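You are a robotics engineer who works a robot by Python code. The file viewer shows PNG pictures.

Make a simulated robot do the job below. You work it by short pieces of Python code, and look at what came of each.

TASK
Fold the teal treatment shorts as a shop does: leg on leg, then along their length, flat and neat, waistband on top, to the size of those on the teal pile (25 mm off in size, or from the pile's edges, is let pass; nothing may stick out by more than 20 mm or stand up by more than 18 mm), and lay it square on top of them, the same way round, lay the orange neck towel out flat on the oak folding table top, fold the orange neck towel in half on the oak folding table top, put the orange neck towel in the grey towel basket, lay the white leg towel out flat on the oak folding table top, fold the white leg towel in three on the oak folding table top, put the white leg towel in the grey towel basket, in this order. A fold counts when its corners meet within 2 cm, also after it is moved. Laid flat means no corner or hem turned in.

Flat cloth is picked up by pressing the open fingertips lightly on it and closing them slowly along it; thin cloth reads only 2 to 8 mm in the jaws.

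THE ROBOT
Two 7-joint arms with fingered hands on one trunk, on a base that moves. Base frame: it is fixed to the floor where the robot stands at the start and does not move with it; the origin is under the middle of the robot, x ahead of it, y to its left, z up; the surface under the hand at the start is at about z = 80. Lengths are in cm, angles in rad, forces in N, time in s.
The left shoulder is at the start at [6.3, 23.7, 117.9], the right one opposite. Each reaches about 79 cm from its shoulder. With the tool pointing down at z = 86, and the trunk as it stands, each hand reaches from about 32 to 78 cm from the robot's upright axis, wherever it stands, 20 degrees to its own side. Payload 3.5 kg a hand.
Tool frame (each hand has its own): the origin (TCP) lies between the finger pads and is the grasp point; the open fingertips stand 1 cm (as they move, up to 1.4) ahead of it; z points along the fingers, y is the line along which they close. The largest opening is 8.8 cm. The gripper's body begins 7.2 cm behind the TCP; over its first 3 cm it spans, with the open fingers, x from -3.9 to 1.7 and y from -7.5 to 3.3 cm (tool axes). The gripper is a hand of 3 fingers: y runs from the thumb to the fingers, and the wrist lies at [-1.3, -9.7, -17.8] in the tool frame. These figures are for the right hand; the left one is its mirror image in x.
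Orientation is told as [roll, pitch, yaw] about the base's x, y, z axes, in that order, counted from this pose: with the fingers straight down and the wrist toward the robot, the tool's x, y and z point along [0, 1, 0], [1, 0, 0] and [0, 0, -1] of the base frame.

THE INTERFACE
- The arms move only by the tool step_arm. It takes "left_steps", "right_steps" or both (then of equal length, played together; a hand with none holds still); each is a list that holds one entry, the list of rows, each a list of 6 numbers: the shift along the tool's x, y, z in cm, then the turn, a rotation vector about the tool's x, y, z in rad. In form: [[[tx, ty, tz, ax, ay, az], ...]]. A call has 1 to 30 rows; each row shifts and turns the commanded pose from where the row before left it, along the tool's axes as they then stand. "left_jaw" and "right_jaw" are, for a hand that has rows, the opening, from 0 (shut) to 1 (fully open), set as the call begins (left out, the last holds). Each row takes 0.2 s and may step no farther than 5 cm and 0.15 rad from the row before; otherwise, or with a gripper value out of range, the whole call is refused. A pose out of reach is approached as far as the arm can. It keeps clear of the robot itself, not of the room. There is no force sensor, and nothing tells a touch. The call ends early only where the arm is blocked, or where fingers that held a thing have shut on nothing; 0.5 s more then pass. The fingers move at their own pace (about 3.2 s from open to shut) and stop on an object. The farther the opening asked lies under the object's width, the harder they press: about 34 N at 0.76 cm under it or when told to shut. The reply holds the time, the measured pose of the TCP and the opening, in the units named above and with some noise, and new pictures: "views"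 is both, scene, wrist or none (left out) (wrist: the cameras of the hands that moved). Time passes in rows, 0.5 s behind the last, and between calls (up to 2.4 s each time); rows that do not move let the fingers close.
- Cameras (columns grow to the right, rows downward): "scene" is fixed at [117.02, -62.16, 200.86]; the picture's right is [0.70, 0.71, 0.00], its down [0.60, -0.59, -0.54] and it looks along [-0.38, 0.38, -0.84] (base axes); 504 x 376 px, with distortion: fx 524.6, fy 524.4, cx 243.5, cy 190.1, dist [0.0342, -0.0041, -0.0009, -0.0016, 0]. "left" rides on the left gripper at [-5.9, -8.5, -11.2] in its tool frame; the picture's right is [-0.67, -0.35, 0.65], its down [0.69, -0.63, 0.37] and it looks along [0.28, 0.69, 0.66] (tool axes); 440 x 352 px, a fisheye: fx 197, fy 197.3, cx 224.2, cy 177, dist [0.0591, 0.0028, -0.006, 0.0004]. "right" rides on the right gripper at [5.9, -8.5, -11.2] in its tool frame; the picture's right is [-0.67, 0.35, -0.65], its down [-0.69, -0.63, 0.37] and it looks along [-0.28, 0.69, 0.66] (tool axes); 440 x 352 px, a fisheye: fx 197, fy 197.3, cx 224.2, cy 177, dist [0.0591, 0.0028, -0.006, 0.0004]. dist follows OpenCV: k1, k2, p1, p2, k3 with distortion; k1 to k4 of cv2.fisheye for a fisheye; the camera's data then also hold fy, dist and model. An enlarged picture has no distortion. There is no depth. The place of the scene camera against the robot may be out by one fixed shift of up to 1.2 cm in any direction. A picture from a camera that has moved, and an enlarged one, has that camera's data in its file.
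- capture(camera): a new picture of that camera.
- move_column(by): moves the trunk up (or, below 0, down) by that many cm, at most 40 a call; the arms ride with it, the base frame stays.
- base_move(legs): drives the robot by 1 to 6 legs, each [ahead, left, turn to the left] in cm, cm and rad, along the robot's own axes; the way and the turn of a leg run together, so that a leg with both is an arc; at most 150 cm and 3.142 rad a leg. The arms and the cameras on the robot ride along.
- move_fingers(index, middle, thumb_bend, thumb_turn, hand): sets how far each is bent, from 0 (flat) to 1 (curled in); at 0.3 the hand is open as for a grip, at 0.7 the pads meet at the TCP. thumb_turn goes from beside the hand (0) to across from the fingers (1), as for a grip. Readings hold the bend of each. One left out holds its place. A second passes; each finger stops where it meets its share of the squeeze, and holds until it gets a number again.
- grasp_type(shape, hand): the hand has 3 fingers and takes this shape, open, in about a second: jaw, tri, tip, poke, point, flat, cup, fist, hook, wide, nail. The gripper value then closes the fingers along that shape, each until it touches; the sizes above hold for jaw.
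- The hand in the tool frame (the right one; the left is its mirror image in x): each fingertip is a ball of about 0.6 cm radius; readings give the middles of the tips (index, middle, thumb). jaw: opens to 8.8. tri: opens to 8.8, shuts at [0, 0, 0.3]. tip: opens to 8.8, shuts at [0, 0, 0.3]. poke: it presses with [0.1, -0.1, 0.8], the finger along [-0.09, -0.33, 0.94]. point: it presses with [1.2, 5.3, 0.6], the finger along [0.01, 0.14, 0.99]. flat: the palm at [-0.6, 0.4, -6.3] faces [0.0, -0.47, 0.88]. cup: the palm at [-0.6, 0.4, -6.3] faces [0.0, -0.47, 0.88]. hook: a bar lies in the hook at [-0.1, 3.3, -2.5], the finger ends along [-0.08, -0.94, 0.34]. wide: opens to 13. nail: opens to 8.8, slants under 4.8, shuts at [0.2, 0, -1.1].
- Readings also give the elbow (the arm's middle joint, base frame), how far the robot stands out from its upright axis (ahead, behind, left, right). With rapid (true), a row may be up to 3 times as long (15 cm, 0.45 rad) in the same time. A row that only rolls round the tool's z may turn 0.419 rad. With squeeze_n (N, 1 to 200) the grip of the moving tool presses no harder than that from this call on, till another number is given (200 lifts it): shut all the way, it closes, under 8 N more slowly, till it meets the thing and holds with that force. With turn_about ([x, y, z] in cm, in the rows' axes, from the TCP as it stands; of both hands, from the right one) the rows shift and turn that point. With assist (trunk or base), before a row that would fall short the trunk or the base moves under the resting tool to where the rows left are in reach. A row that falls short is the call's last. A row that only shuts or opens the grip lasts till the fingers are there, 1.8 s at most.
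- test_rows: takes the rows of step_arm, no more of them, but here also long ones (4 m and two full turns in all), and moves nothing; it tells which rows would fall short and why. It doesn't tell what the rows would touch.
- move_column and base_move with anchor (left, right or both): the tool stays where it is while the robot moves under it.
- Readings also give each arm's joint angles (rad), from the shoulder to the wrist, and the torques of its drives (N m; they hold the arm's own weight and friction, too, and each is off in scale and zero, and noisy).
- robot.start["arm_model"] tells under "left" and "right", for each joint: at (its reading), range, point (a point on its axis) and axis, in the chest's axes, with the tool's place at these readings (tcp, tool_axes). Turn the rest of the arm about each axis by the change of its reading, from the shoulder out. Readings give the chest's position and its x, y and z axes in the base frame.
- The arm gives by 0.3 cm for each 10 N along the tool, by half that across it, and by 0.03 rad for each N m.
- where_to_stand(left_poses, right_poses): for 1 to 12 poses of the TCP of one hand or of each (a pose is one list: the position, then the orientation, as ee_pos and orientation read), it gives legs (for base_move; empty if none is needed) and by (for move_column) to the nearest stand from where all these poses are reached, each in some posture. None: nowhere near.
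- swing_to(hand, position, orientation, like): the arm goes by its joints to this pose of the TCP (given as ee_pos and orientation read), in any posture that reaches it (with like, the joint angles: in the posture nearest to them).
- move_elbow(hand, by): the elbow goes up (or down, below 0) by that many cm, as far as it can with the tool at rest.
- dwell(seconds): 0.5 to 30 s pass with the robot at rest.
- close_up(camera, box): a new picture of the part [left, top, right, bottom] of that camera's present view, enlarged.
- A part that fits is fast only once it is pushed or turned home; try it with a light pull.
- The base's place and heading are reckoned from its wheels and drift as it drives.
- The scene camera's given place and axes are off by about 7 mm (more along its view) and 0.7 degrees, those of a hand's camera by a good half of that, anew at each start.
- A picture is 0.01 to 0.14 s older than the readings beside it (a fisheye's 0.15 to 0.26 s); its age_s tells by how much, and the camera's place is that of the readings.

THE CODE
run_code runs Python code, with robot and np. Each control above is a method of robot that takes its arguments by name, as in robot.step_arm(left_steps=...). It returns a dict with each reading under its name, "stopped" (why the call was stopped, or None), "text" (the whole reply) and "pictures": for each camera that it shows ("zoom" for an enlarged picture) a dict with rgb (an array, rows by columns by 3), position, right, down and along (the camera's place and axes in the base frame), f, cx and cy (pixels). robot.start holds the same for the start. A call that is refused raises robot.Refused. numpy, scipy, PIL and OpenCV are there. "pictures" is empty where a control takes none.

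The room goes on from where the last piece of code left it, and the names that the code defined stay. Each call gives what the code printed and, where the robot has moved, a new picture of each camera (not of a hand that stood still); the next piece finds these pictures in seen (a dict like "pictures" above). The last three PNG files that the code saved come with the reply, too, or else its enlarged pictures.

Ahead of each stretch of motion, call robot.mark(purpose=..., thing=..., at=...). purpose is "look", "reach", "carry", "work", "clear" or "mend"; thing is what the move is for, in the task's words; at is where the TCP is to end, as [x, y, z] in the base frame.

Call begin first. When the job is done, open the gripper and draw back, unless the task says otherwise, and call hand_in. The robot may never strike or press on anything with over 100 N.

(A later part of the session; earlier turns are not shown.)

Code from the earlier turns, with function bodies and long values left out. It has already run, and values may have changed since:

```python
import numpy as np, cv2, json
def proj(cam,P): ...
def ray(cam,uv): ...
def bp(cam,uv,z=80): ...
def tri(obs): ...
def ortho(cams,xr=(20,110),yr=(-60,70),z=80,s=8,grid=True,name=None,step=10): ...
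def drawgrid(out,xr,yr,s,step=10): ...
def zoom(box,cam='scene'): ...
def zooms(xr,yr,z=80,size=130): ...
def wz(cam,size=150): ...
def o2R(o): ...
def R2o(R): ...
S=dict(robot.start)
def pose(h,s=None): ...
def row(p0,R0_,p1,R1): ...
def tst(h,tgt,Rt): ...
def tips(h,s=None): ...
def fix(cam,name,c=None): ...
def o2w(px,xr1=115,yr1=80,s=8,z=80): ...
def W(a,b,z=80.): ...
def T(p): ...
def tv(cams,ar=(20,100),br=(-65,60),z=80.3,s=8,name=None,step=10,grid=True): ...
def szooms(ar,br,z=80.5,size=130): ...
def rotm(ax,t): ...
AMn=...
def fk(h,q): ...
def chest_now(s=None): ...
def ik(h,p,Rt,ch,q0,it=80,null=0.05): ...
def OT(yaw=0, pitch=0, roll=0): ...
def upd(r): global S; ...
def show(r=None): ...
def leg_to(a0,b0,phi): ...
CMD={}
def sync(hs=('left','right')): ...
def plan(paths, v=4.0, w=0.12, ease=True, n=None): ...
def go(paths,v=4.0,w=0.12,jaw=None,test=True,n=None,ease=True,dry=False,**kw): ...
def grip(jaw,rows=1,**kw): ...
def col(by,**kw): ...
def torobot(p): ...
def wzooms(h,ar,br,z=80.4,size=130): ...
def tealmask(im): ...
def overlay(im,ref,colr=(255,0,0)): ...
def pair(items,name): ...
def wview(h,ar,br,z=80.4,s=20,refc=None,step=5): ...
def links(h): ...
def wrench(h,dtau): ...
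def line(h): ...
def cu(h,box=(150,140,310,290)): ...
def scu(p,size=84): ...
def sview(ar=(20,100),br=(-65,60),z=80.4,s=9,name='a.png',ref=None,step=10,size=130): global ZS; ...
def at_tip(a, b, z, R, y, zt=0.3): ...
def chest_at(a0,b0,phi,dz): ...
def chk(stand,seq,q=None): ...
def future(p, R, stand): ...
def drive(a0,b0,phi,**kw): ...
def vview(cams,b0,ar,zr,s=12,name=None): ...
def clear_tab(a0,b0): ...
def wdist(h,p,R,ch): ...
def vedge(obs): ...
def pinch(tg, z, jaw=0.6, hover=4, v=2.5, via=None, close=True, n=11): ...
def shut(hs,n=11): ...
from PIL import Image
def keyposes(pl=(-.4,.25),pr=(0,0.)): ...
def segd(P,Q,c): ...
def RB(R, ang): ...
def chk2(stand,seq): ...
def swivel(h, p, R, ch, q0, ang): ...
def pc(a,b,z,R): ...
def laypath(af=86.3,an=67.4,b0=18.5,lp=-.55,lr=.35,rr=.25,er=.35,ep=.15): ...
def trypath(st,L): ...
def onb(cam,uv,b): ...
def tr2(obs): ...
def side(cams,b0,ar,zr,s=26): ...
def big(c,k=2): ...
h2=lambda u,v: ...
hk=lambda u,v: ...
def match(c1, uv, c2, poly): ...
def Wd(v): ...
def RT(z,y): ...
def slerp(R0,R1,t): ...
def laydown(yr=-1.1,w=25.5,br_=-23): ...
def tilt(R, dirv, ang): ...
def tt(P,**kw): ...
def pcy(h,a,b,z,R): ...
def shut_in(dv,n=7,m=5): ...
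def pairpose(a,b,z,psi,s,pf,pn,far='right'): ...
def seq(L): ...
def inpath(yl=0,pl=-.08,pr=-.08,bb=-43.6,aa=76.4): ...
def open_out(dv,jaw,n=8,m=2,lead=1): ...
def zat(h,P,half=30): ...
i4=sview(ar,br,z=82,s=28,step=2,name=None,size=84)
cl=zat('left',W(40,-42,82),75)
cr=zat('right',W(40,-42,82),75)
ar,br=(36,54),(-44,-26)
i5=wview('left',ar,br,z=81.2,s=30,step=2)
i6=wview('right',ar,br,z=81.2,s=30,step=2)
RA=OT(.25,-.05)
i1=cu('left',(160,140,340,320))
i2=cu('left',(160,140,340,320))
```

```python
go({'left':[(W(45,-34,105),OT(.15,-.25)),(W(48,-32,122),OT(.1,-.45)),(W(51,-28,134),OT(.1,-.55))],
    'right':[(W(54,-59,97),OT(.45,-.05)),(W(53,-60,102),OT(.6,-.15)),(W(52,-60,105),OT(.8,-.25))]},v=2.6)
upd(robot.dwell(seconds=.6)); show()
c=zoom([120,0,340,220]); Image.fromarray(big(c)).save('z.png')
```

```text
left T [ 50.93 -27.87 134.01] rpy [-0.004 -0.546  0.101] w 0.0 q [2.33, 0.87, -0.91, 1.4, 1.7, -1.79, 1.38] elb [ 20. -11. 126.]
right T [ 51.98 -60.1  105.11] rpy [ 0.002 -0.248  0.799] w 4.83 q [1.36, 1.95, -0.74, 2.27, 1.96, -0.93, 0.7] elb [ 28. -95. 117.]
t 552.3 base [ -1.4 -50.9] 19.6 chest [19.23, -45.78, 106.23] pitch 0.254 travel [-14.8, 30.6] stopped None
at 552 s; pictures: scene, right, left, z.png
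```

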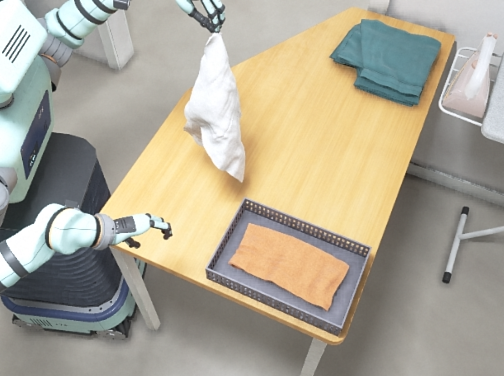

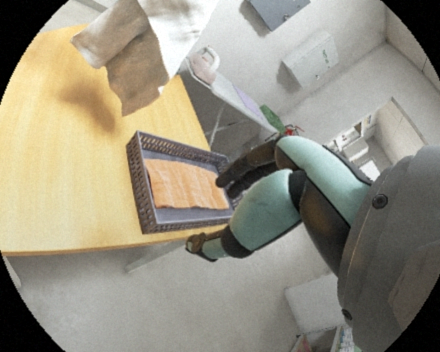

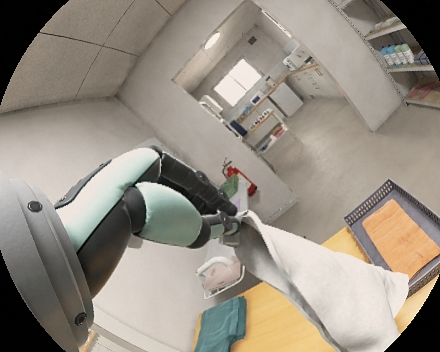

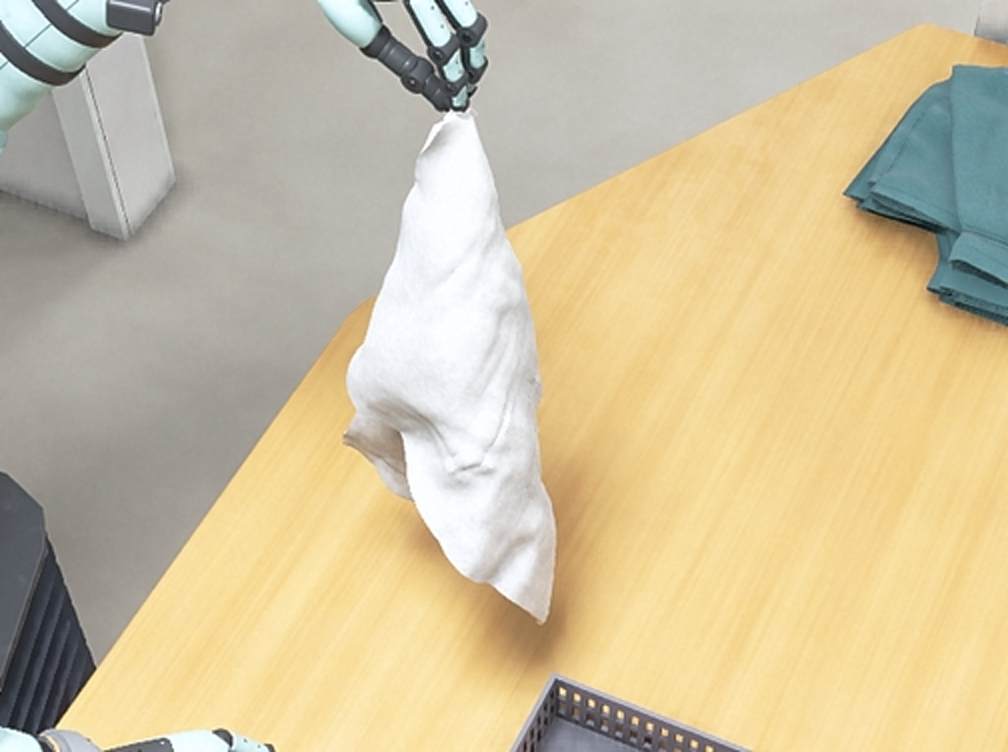

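```python
cl=zoom([225,190,425,351],'left'); cr=zoom([60,0,230,130],'right'); cs_=zoom([165,80,285,190])
Image.fromarray(big(cl,2.4)).save('b.png'); Image.fromarray(big(cr,2.4)).save('a.png'); Image.fromarray(big(cs_,2.4)).save('z.png')
print(T(cr['position']),T(cl['position']))
```

```text
[ 40.01691016 -63.90014242 113.81      ] [ 38.53447964 -34.93306283 139.3       ]
at 555 s; pictures: b.png, a.png, z.png
```

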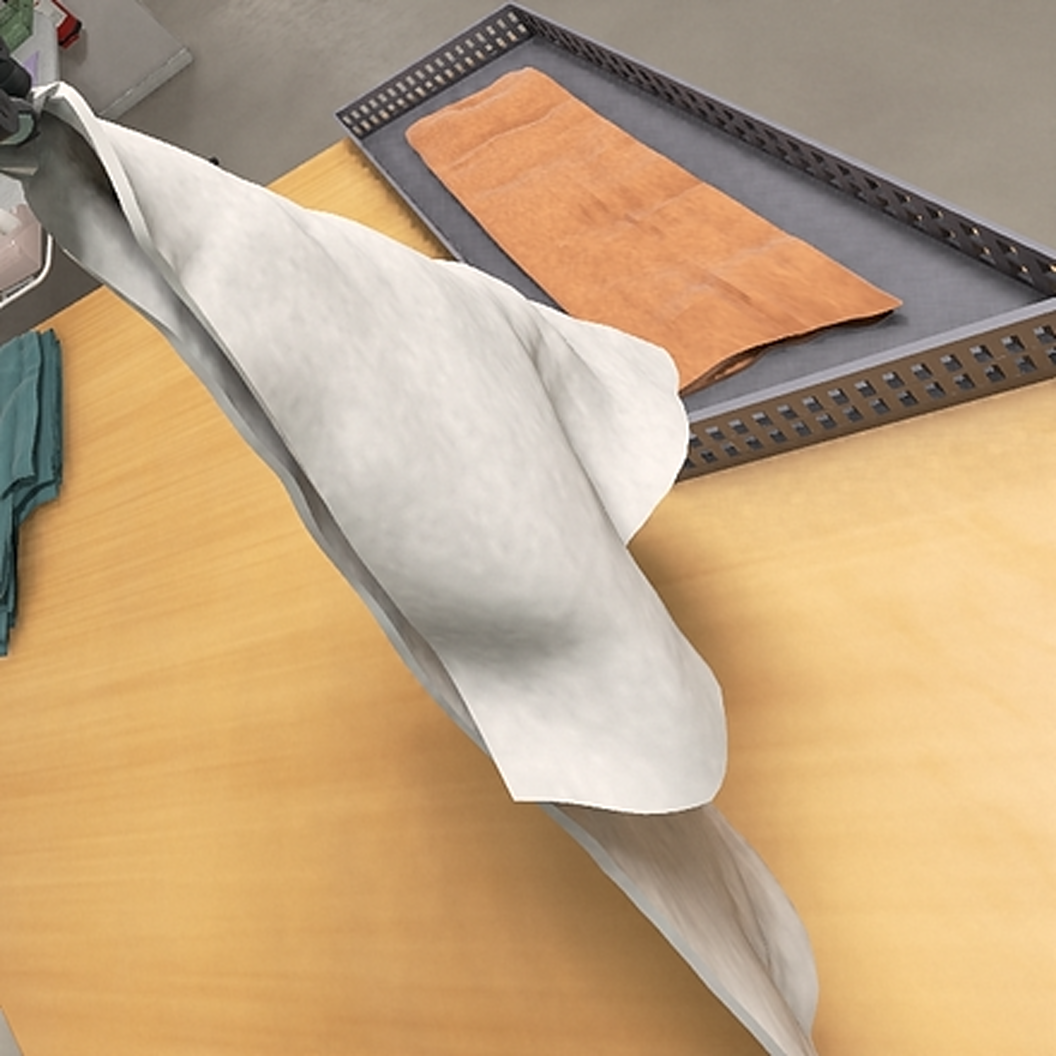

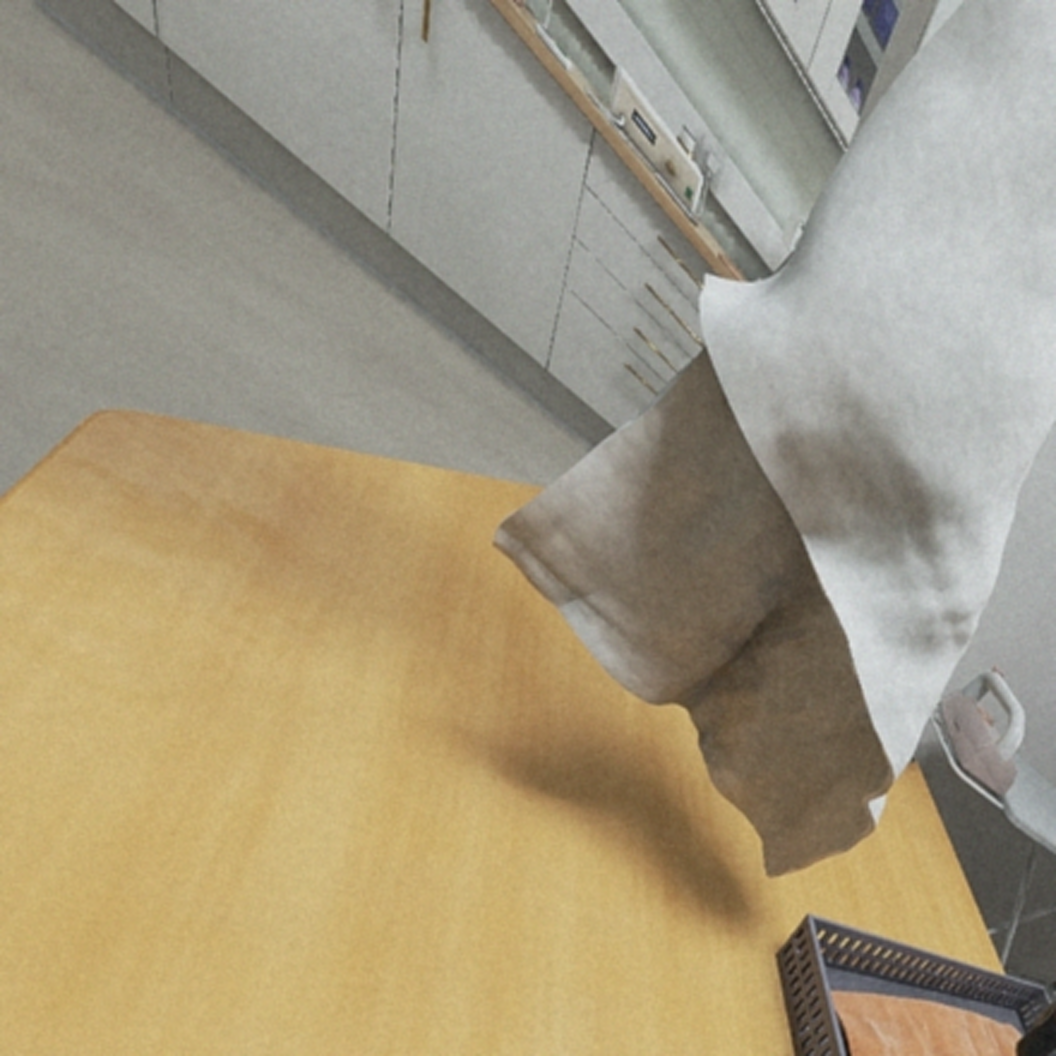

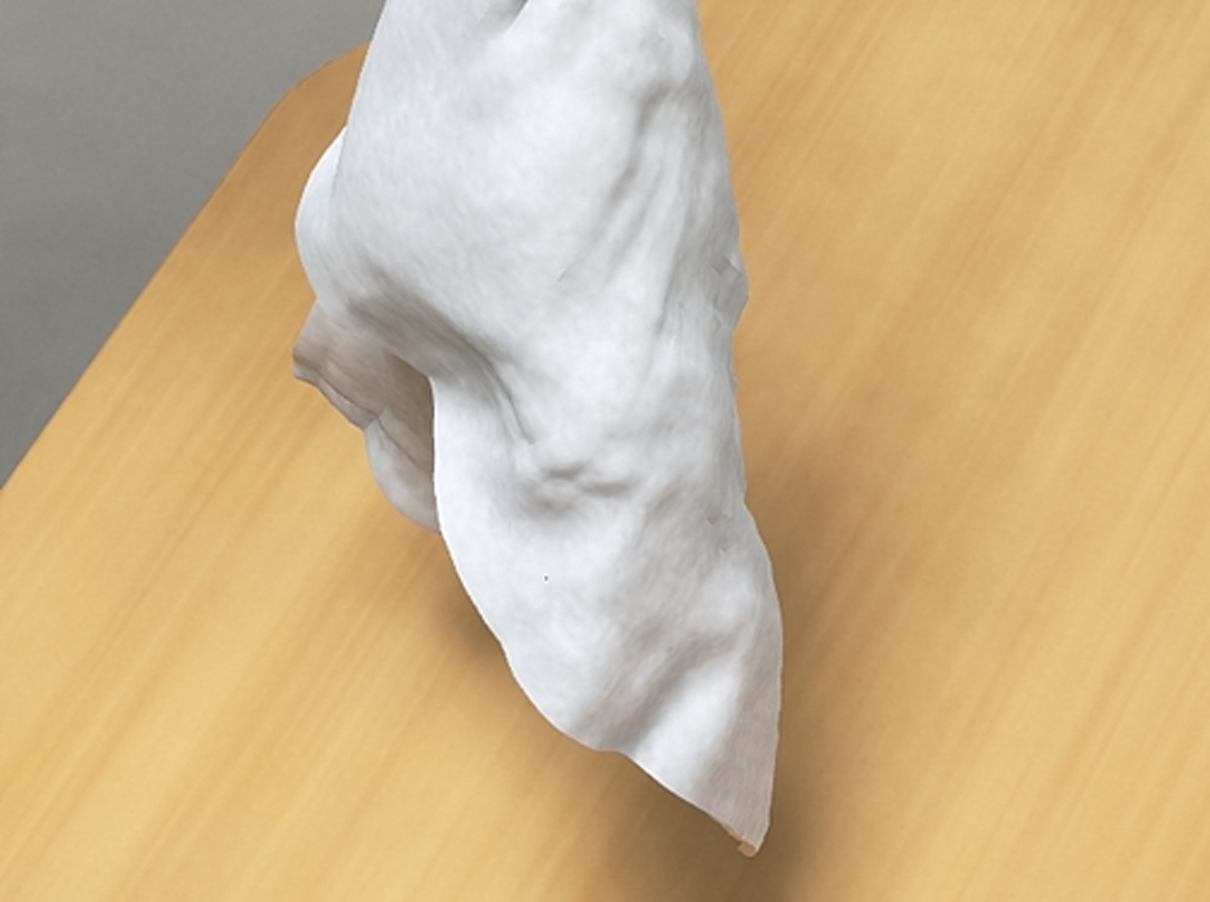

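```python
top=T(pose('left')[0])
for nm,obs in[('short',[(cl,hk(515,800)),(cr,hk(708,276))]),('long',[(cs_,hk(294,372)),(cr,hk(495,540))]),('low',[(cs_,hk(752,852)),(cr,hk(768,877))])]:
    p,r_=tr2(obs); print(nm,p,r_,np.linalg.norm(p-top).round(1))
for uv in[(560,605),(660,703),(690,710)]: print('bottom edge',match(cr,uv,cs_,[(294,372),(360,425),(385,490),(440,535),(500,640),(600,750),(752,852)]))
for uv in[(560,480),(620,425),(700,350)]: print('long edge',match(cr,uv,cl,[(300,500),(440,700),(540,805),(660,940),(790,1056)]))
```

```text
short [ 43.4 -24.6 110.7] (array([0.01, 0.01]),) 24.7
long [ 39.2 -25.9  96.8] (array([0.28, 0.28]),) 39.1
low [ 56.4 -29.   85.7] (array([0.08, 0.08]),) 48.6
bottom edge (np.float64(0.01), array([ 41.9, -26.6,  95.7]), array([367., 443.]))
bottom edge (np.float64(0.01), array([ 46.3, -29. ,  94.9]), array([457., 564.]))
bottom edge (np.float64(0.02), array([ 47.3, -30.2,  96.1]), array([467., 582.]))
long edge (np.float64(0.14), array([ 41.1, -25.1, 100.4]), array([ 790., 1056.]))
long edge (np.float64(0.0), array([ 42.3, -24.5, 103.9]), array([664., 944.]))
long edge (np.float64(0.01), array([ 43.9, -24.2, 108.5]), array([526., 791.]))
at 555 s; pictures: none, as the robot has not moved
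```

```python
drive(.3,-14,10); show()
P={'left':[(W(59,0,133),RB(OT(1.0,.05),.55))],'right':[(W(46,-27,105),RT((.45,.6,-.66),(.9,-.42,0)))]}
print(tt(P,v=2,w=.08))
```

```text
left T [ 56.2   -1.07 133.99] rpy [-0.002 -0.552 -0.084] w 0.0 q [2.33, 0.87, -0.91, 1.4, 1.7, -1.79, 1.38] elb [ 29.  21. 126.]
right T [ 51.35 -32.98 105.11] rpy [ 0.005 -0.25   0.616] w 4.83 q [1.36, 1.95, -0.74, 2.27, 1.96, -0.92, 0.7] elb [ 21. -63. 117.]
t 559.8 base [  0.4 -14.5] 8.8 chest [9.28, -11.22, 106.22] pitch 0.255 travel [-14.6, 30.9] stopped None
['right hand would fall short: row 12, 13, 14, 15, 16, 17 (row 12: joint 2, 4 at its end (1 is at the shoulder); short by 0.5 cm and 0.07 rad; the last ']
at 560 s; pictures: scene, right, left
```

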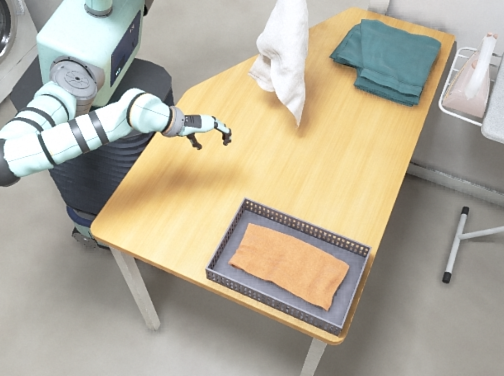

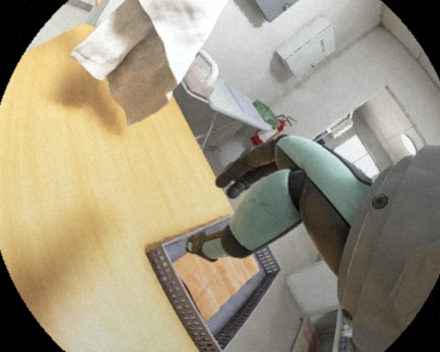

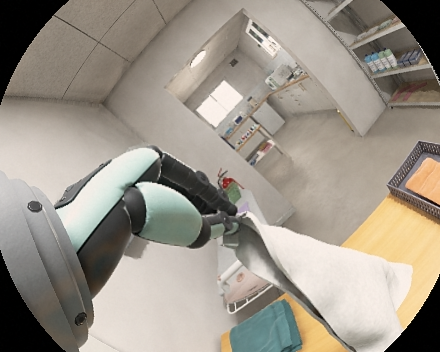

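```python
robot.mark(purpose='reach',thing='white leg towel',at=W(52,-6,95).tolist())
P={'left':[(W(61,0,131),RB(OT(1.0,.05),.6))],'right':[(W(51,-21,102),RT((.4,.45,-.8),(.97,-.1,0)))]}
print(tt(P,v=2,w=.08)); go(P,v=2,w=.08); upd(robot.dwell(seconds=.6)); show()
cs_=zoom([220,20,340,140]); cr=zat('right',W(54,-5,97),65); cl=zat('left',W(55,-5,105),75)
Image.fromarray(big(cl,2.4)).save('b.png'); Image.fromarray(big(cr,2.4)).save('a.png'); Image.fromarray(big(cs_,2.4)).save('z.png')
```

```text
[]
left T [ 6.1020e+01 -3.0000e-02  1.3104e+02] rpy [-0.517 -0.269  1.055] w 0.0 q [2.5, 0.6, -1.26, 0.99, 1.86, -2.25, 2.53] elb [ 29.  12. 128.]
right T [ 51.19 -21.05 101.92] rpy [ 0.576 -0.302 -0.299] w 4.83 q [1.01, 0.54, -0.18, 2.52, 1.62, -2.88, 2.61] elb [ 38. -43.  89.]
t 564.5 base [  0.4 -14.5] 8.8 chest [9.32, -11.23, 106.2] pitch 0.255 travel [-14.6, 30.9] stopped None
at 565 s; pictures: scene, right, left, b.png, a.png, z.png
```

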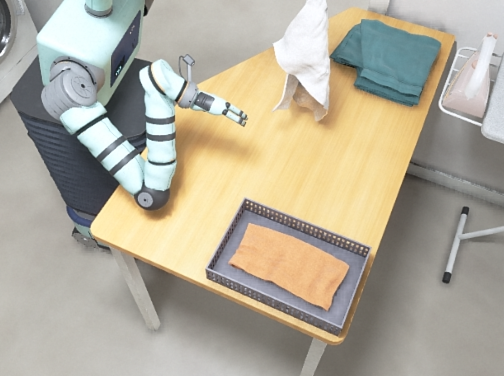

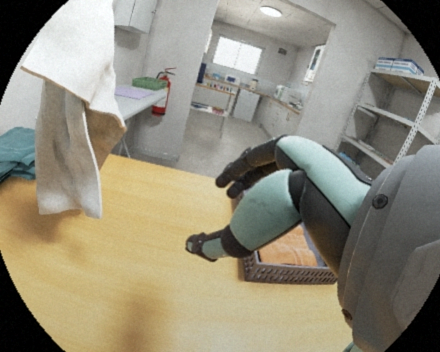

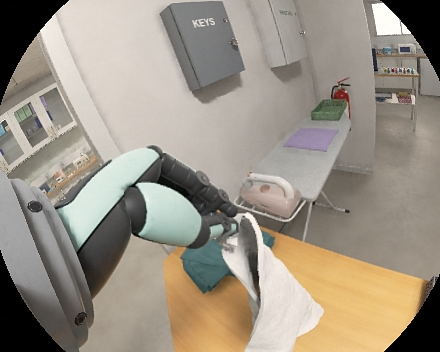

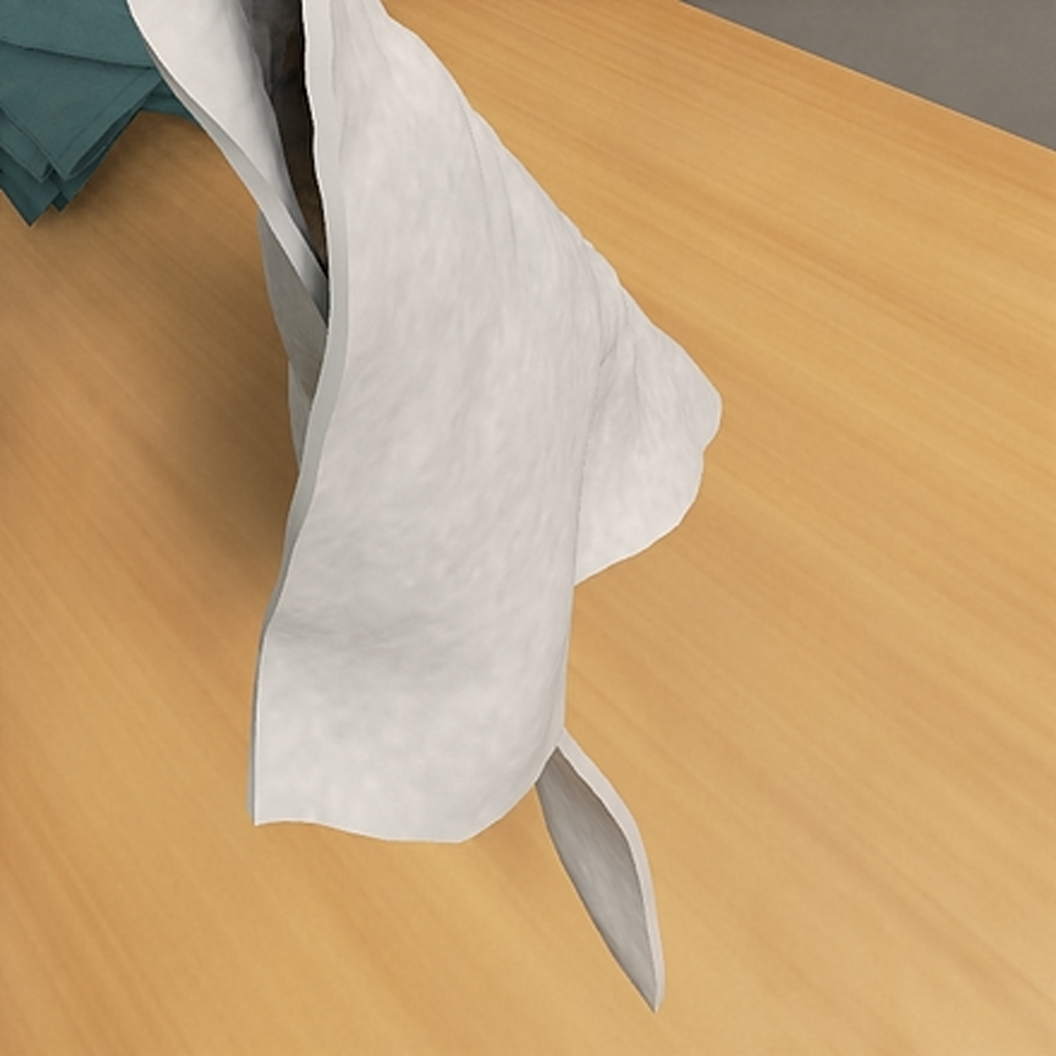

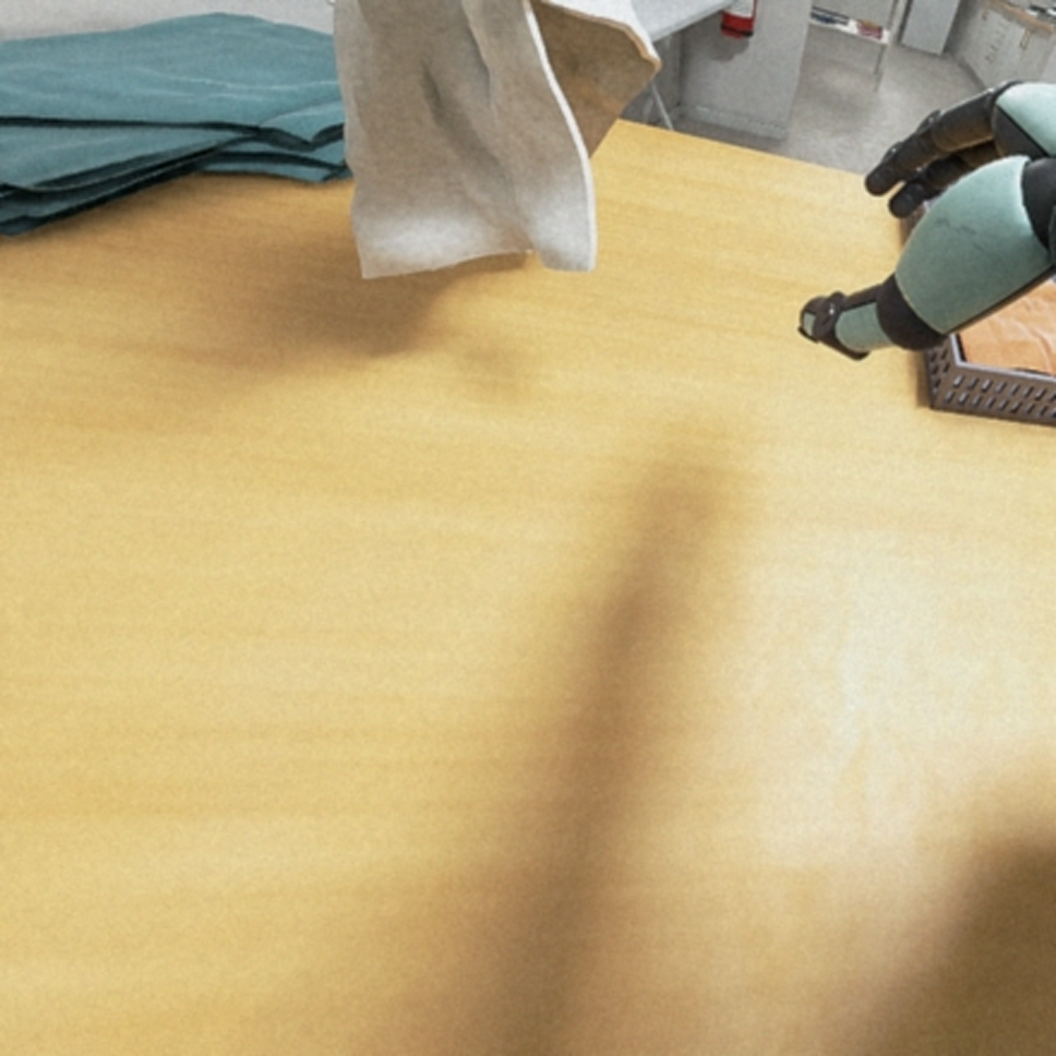

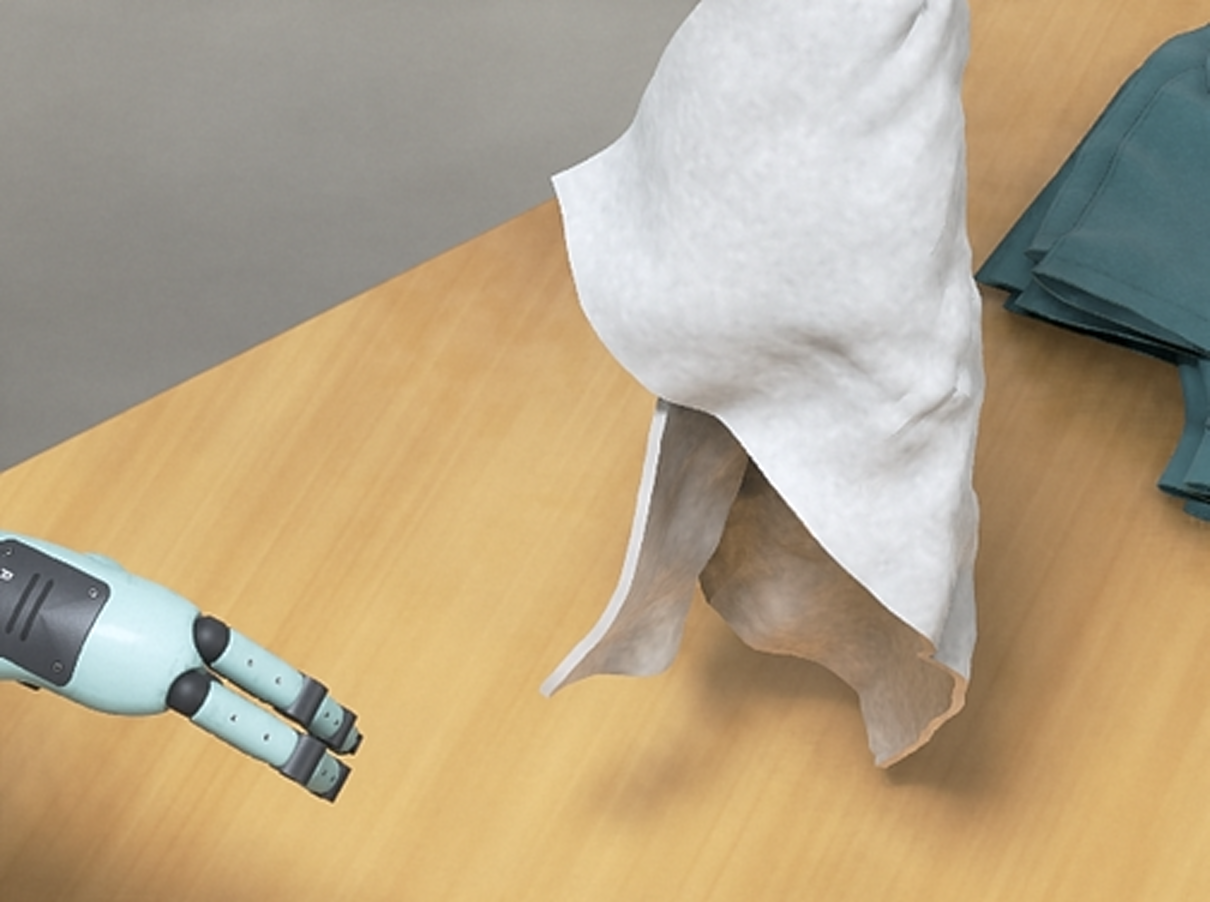

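```python
show()
```

```text
left T [ 6.1020e+01 -3.0000e-02  1.3104e+02] rpy [-0.517 -0.269  1.055] w 0.0 q [2.5, 0.6, -1.26, 0.99, 1.86, -2.25, 2.53] elb [ 29.  12. 128.]
right T [ 51.19 -21.05 101.92] rpy [ 0.576 -0.302 -0.299] w 4.83 q [1.01, 0.54, -0.18, 2.52, 1.62, -2.88, 2.61] elb [ 38. -43.  89.]
t 564.5 base [  0.4 -14.5] 8.8 chest [9.32, -11.23, 106.2] pitch 0.255 travel [-14.6, 30.9] stopped None
at 565 s; pictures: none, as the robot has not moved
```

```python
for n_,c_ in (('cs',cs_),('cr',cr),('cl',cl)):
    print(n_,c_['rgb'].shape); Image.fromarray(big(c_,2.4)).save(n_+'.png')
print(tr2([(cs_,hk(545,692)),(cr,hk(592,268)),(cl,hk(655,1010))]))
print(tr2([(cs_,hk(545,692)),(cr,hk(592,268))]))
print(tr2([(cr,hk(592,268)),(cl,hk(655,1010))]))
print(tr2([(cs_,hk(553,178)),(cl,hk(255,823))]))
```

```text
cs (376, 504, 3)
cr (440, 440, 3)
cl (440, 440, 3)
(array([55.3, -8.4, 92.7]), (array([0.4 , 0.4 , 0.49]),))
(array([55.5, -8.7, 92.9]), (array([0.28, 0.28]),))
(array([55.1, -8.3, 93.4]), (array([0.33, 0.33]),))
(array([ 51.7,  -1.9, 109.4]), (array([0.04, 0.04]),))
at 565 s; pictures: cs.png, cr.png, cl.png
```

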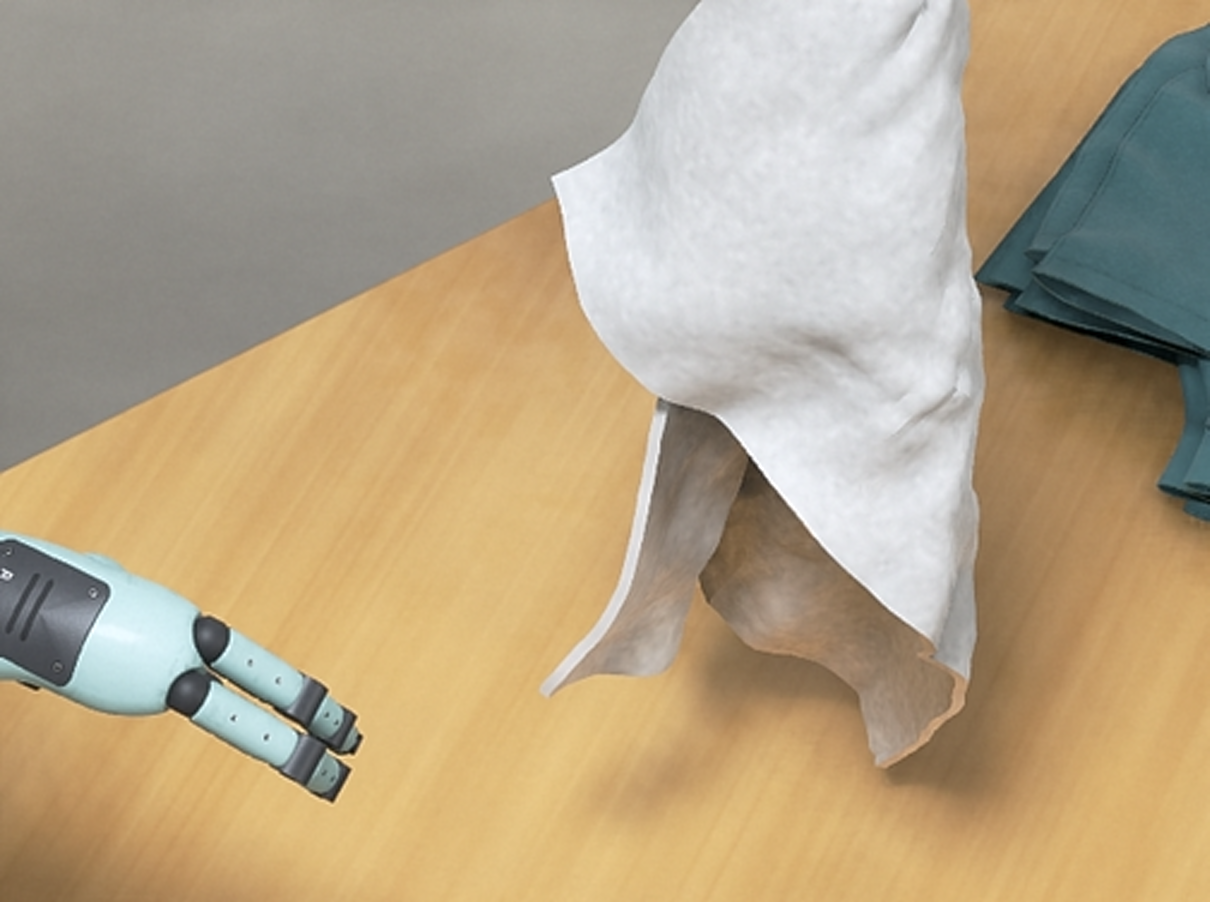

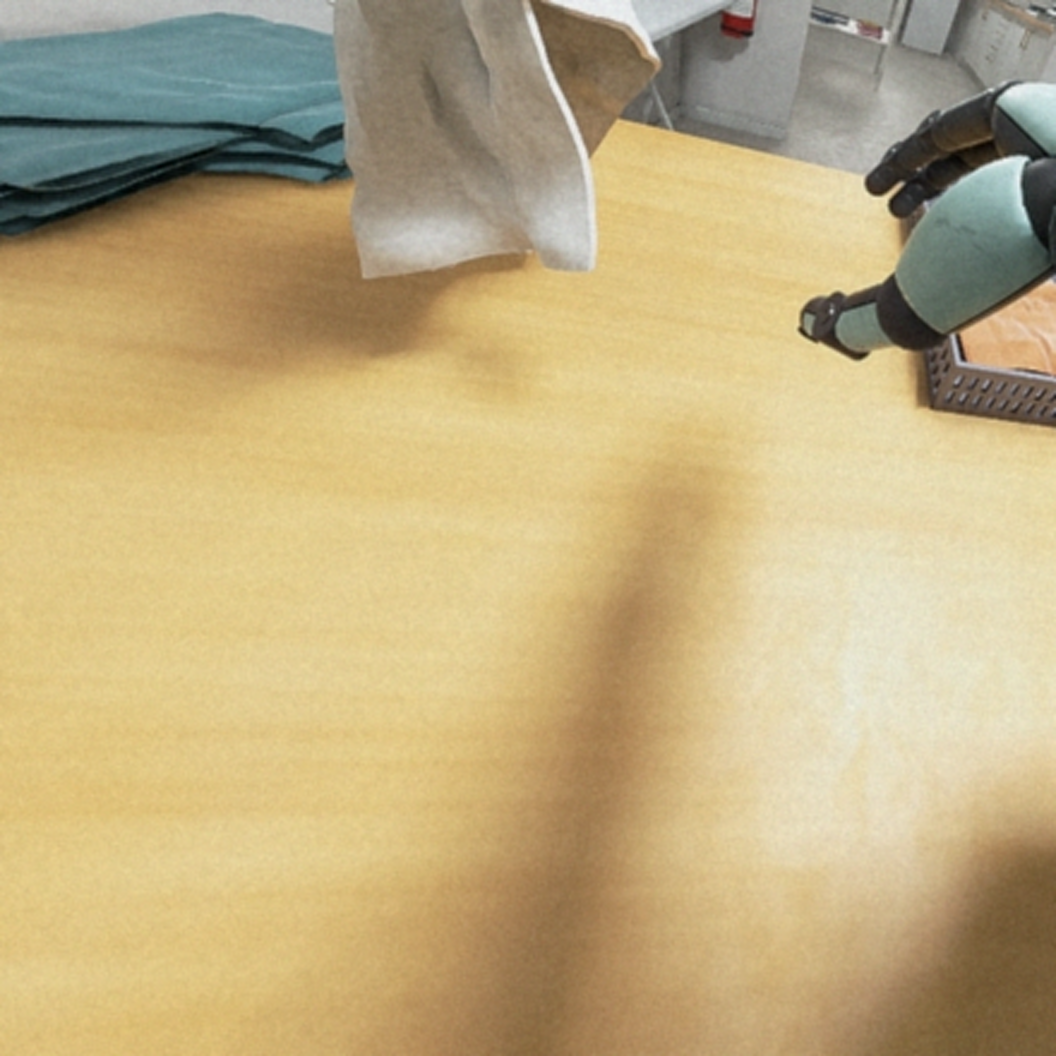

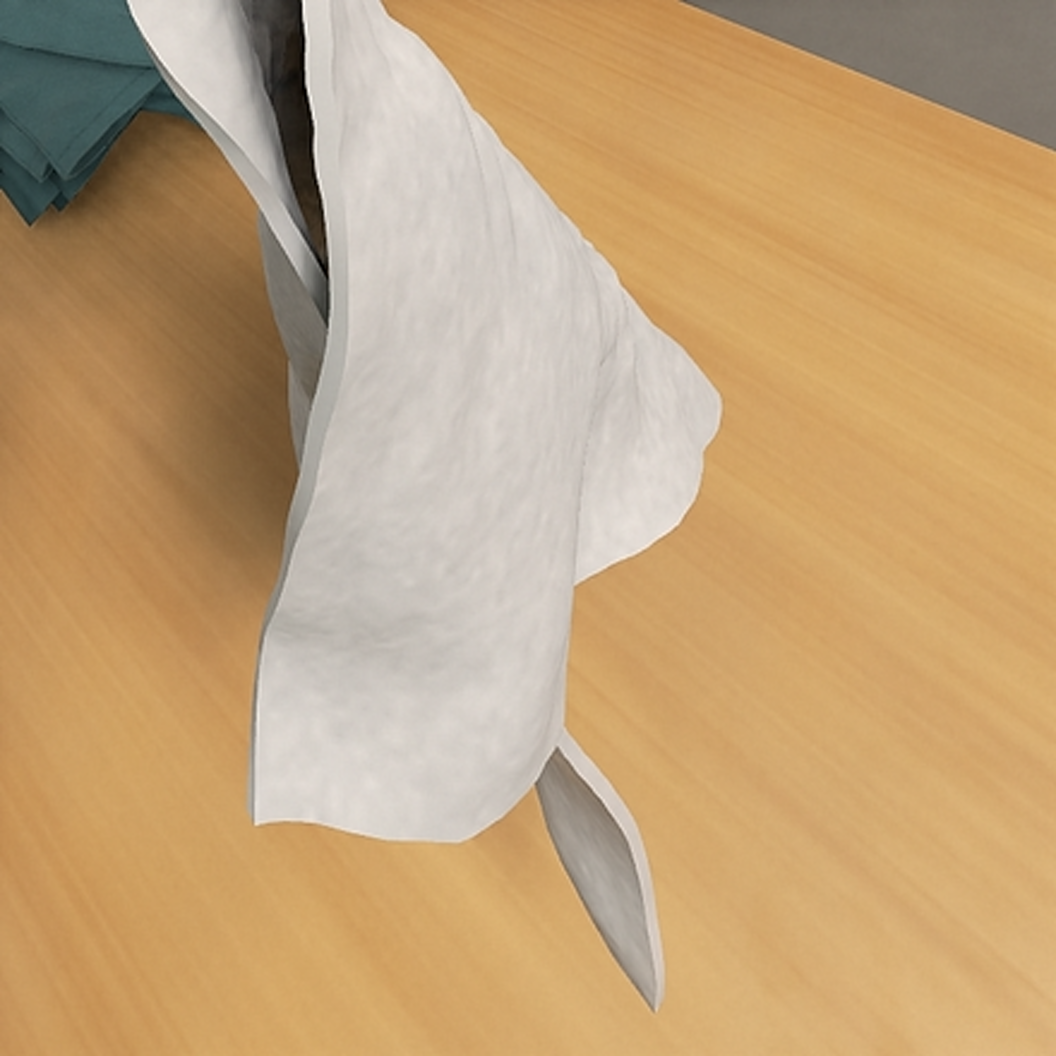

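```python
import copy
cs2=dict(cs_); cs2['position']=np.array(cs_['position'])+Wd((.3,1.5,0))
print('L',tr2([(cs2,hk(545,692)),(cr,hk(592,268)),(cl,hk(658,1010))]), tr2([(cs2,hk(545,692)),(cr,hk(592,268))]), tr2([(cs2,hk(545,692)),(cl,hk(658,1010))]))
longs=[(545,692),(585,645),(610,618),(630,580),(645,500),(660,410)]
longr=[(592,268),(592,215),(585,160),(570,115),(545,60),(528,5)]
longl=[(658,1010),(660,970),(650,900),(635,835),(600,780),(565,733)]
for uv in longr[1:]:
    print('long r->l',match(cr,uv,cl,longl),' r->s',match(cr,uv,cs2,longs))
bots=[(550,695),(565,682),(590,674),(620,675),(655,676),(672,665),(683,640),(690,600)]
botr=[(592,268),(570,270),(548,267),(533,252)]
botl=[(655,1010),(625,975),(580,905),(552,845),(538,785)]
for uv in bots[2:]:
    print('bot s->l',match(cs2,uv,cl,botl),' s->r',match(cs2,uv,cr,botr+[(480,258),(430,270),(362,277)]))
print(AMn['right']['rng'].round(2))
```

```text
L (array([55.5, -8.1, 93.2]), (array([0.52, 0.35, 0.49]),)) (array([55.8, -8.1, 93. ]), (array([0.34, 0.34]),)) (array([55.4, -7.9, 93.2]), (array([0.47, 0.47]),))
long r->l (np.float64(0.23), array([55.7, -8.3, 96.3]), array([660., 973.]))  r->s (np.float64(0.01), array([56.8, -7.9, 95.4]), array([571., 661.]))
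long r->l (np.float64(0.13), array([55.6, -8.3, 99.5]), array([660., 973.]))  r->s (np.float64(0.01), array([57.9, -7. , 97.8]), array([616., 608.]))
long r->l (np.float64(0.0), array([ 57.2,  -6.9, 100.7]), array([629., 826.]))  r->s (np.float64(0.01), array([ 58.2,  -6.3, 100. ]), array([635., 552.]))
long r->l (np.float64(0.0), array([ 57.4,  -6. , 103. ]), array([587., 762.]))  r->s (np.float64(0.02), array([ 58.1,  -5.4, 102.6]), array([648., 481.]))
long r->l (np.float64(0.03), array([ 57.3,  -5.6, 105.2]), array([565., 733.]))  r->s (np.float64(0.01), array([ 58.1,  -5. , 104.9]), array([657., 426.]))
bot s->l (np.float64(0.01), array([56.2, -4.3, 90.7]), array([545., 816.]))  s->r (np.float64(0.0), array([56.5, -5.2, 91.8]), array([540., 259.]))
bot s->l (np.float64(0.26), array([56.9, -3.7, 90.4]), array([538., 785.]))  s->r (np.float64(0.0), array([57.4, -4.2, 91.3]), array([534., 253.]))
bot s->l (np.float64(0.9), array([57.5, -3.4, 90.4]), array([538., 785.]))  s->r (np.float64(0.0), array([58.2, -2.7, 90. ]), array([518., 254.]))
bot s->l (np.float64(1.22), array([57.7, -3.4, 91.1]), array([538., 785.]))  s->r (np.float64(0.01), array([58.3, -1.3, 89.3]), array([496., 256.]))
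bot s->l (np.float64(1.42), array([57.9, -3.5, 92.6]), array([538., 785.]))  s->r (np.float64(0.0), array([58. ,  0.7, 88.4]), array([456., 264.]))
bot s->l (np.float64(1.54), array([57.9, -3.7, 94.9]), array([538., 785.]))  s->r (np.float64(0.0), array([57.2,  3.4, 87.6]), array([395., 274.]))
[[-1.15  2.97]
 [-0.4   2.57]
 [-2.57  2.57]
 [ 0.03  2.51]
 [-2.86  2.86]
 [-2.86  2.86]
 [-3.    3.  ]]
at 565 s; pictures: none, as the robot has not moved
```

```python
sync()
ch=chest_now()
Lc=np.array([55.4,-8.2,93.3]); u1=np.array([1.3,.5,4.5]); u1/=np.linalg.norm(u1); u2=np.array([1.,3.3,-1.9]); u2/=np.linalg.norm(u2)
nrm=-np.cross(u1,u2); nrm/=np.linalg.norm(nrm); print(nrm, np.degrees(np.arccos(u1@u2)))
G=Lc+1.7*u1+2.0*u2; print(G)
Rg=RT((.33,.76,-.56),nrm)
def family(h,p,R,n=60,seed=0):
    rs=np.random.RandomState(seed); rg=AMn[h]['rng']; out=[]
    for i in range(n):
        q0=rg[:,0]+rs.rand(7)*(rg[:,1]-rg[:,0])
        q,e,er,Pj=ik(h,p,R,ch,q0,it=60,null=0.0)
        if e<.2 and er<.02: out.append((round(T(Pj[3])[2],1),q.round(2),np.minimum(q-rg[:,0],rg[:,1]-q).min().round(2),T(Pj[3]).round()))
    out.sort(key=lambda x:x[0]); return out
for nm,(p,R) in {'now':CMD['right'],'grasp':(W(*G),Rg),'level':(W(66,-23,108),OT(0,-.2)),'end':(W(44,-23,83),OT(0,0))}.items():
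    print(nm,'wdist',wdist('right',p,R,ch).round(1))
    for o in family('right',p,R)[::2]: print('  ',o)
```

```text
[ 0.89366144 -0.39422913 -0.21436562] 107.57511724295897
[56.37715256 -6.34315523 93.95878692]
now wdist 23.8
   (np.float64(117.2), array([-1.12,  2.36,  1.64,  2.4 ,  1.19, -1.53,  2.72]), np.float64(0.03), array([ 32., -56., 117.]))
   (np.float64(121.0), array([-0.77,  2.37,  1.28,  2.4 , -2.75,  1.39, -1.15]), np.float64(0.11), array([ 31., -54., 121.]))
   (np.float64(127.7), array([-0.25,  2.54,  0.74,  2.42,  1.1 , -1.12,  2.94]), np.float64(0.03), array([ 27., -50., 128.]))
grasp wdist 34.4
   (np.float64(81.1), array([ 0.82, -0.12, -0.22,  2.08,  0.46, -2.  ,  2.13]), np.float64(0.28), array([ 29., -26.,  81.]))
   (np.float64(81.8), array([ 0.86,  0.04, -0.31,  2.09,  2.37,  2.04, -2.18]), np.float64(0.43), array([ 31., -30.,  82.]))
   (np.float64(81.9), array([ 0.78, -0.37, -0.08,  2.08,  2.19,  1.9 , -2.53]), np.float64(0.03), array([ 24., -21.,  82.]))
   (np.float64(81.9), array([ 0.78, -0.37, -0.08,  2.08,  0.26, -1.9 ,  1.82]), np.float64(0.03), array([ 24., -21.,  82.]))
   (np.float64(81.9), array([ 0.78, -0.37, -0.08,  2.08,  2.19,  1.9 , -2.53]), np.float64(0.03), array([ 24., -21.,  82.]))
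   (np.float64(84.5), array([ 0.95,  0.28, -0.46,  2.09,  2.54,  2.04, -1.91]), np.float64(0.33), array([ 36., -36.,  85.]))
   (np.float64(89.1), array([ 1.08,  0.5 , -0.64,  2.1 ,  0.88, -1.98,  2.83]), np.float64(0.17), array([ 39., -40.,  89.]))
   (np.float64(92.4), array([ 1.17,  0.61, -0.76,  2.1 ,  2.83,  1.92, -1.43]), np.float64(0.03), array([ 41., -42.,  92.]))
   (np.float64(92.4), array([ 1.17,  0.61, -0.75,  2.1 ,  2.83,  1.92, -1.44]), np.float64(0.03), array([ 41., -42.,  92.]))
   (np.float64(93.2), array([ 1.19,  0.63, -0.78,  2.1 ,  0.94, -1.91,  2.97]), np.float64(0.03), array([ 41., -42.,  93.]))
   (np.float64(106.5), array([ 1.63,  0.89, -1.31,  2.12,  1.  , -1.62, -2.97]), np.float64(0.03), array([ 44., -44., 107.]))
   (np.float64(106.6), array([ 1.63,  0.89, -1.31,  2.12,  1.  , -1.61, -2.97]), np.float64(0.03), array([ 44., -44., 107.]))
   (np.float64(120.2), array([ 2.21,  0.85, -1.96,  2.12,  0.93, -1.25, -2.62]), np.float64(0.38), array([ 42., -40., 120.]))
level wdist 44.4
   (np.float64(97.2), array([1.44, 0.17, 0.2 , 1.67, 1.82, 2.69, 2.15]), np.float64(0.17), array([ 42., -29.,  97.]))
   (np.float64(97.3), array([ 1.48,  0.03,  0.35,  1.68,  0.67, -2.58,  1.03]), np.float64(0.28), array([ 41., -25.,  97.]))
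   (np.float64(98.7), array([ 1.42,  0.44, -0.05,  1.67,  1.32, -2.69,  1.59]), np.float64(0.17), array([ 44., -36.,  99.]))
   (np.float64(100.7), array([ 1.44,  0.59, -0.2 ,  1.67,  1.44, -2.57,  1.66]), np.float64(0.29), array([ 44., -39., 101.]))
   (np.float64(102.2), array([ 1.47,  0.68, -0.3 ,  1.68,  2.68,  2.48,  2.89]), np.float64(0.12), array([ 44., -41., 102.]))
   (np.float64(103.1), array([ 1.8 , -0.36,  0.98,  1.69, -0.25, -2.02,  0.23]), np.float64(0.04), array([ 35., -14., 103.]))
   (np.float64(108.9), array([ 1.62,  0.96, -0.68,  1.69,  1.58, -2.11,  1.7 ]), np.float64(0.75), array([ 43., -47., 109.]))
   (np.float64(111.5), array([ 1.71,  1.04, -0.84,  1.69,  1.61, -1.98,  1.7 ]), np.float64(0.82), array([ 42., -48., 111.]))
   (np.float64(111.6), array([ 1.72,  1.04, -0.84,  1.69, -2.83,  1.98, -2.74]), np.float64(0.03), array([ 42., -48., 112.]))
   (np.float64(111.7), array([ 1.72,  1.05, -0.85,  1.69, -2.83,  1.97, -2.73]), np.float64(0.04), array([ 42., -48., 112.]))
   (np.float64(114.9), array([ 1.86,  1.12, -1.07,  1.7 , -2.64,  1.81, -2.59]), np.float64(0.22), array([ 41., -49., 115.]))
   (np.float64(119.0), array([ 2.07,  1.18, -1.38,  1.7 , -2.44,  1.61, -2.42]), np.float64(0.43), array([ 39., -49., 119.]))
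   (np.float64(122.0), array([ 2.69, -0.3 ,  2.3 ,  1.69,  1.36,  1.03,  2.13]), np.float64(0.1), array([ 27., -12., 122.]))
   (np.float64(126.1), array([ 2.82, -0.17,  2.54,  1.68,  1.27,  0.81,  2.2 ]), np.float64(0.03), array([ 26., -14., 126.]))
   (np.float64(132.5), array([ 2.82,  0.92, -2.54,  1.68, -1.68,  0.79, -2.04]), np.float64(0.03), array([ 32., -41., 133.]))
end wdist 24.0
   (np.float64(76.5), array([ 0.46, -0.1 , -0.21,  2.47,  1.47,  2.83,  2.07]), np.float64(0.03), array([ 20., -31.,  77.]))
   (np.float64(76.5), array([ 0.46, -0.1 , -0.21,  2.47,  1.47,  2.83,  2.07]), np.float64(0.03), array([ 20., -31.,  77.]))
   (np.float64(76.5), array([ 0.46, -0.1 , -0.21,  2.47,  1.47,  2.83,  2.07]), np.float64(0.03), array([ 20., -31.,  77.]))
   (np.float64(78.0), array([ 0.42, -0.35, -0.12,  2.47,  1.58,  2.5 ,  2.1 ]), np.float64(0.05), array([ 17., -24.,  78.]))
   (np.float64(78.2), array([ 0.41, -0.37, -0.11,  2.47,  0.36, -2.46,  0.87]), np.float64(0.03), array([ 17., -24.,  78.]))
   (np.float64(78.2), array([ 0.42, -0.37, -0.12,  2.47,  0.37, -2.47,  0.88]), np.float64(0.03), array([ 17., -24.,  78.]))
   (np.float64(78.2), array([ 0.42, -0.37, -0.12,  2.47,  0.37, -2.47,  0.88]), np.float64(0.03), array([ 17., -24.,  78.]))
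   (np.float64(78.2), array([ 0.41, -0.37, -0.12,  2.47,  0.37, -2.47,  0.88]), np.float64(0.03), array([ 17., -24.,  78.]))
   (np.float64(86.5), array([ 0.79,  0.72, -0.61,  2.48,  1.67, -2.83,  2.53]), np.float64(0.03), array([ 33., -49.,  86.]))
at 565 s; pictures: none, as the robot has not moved
```

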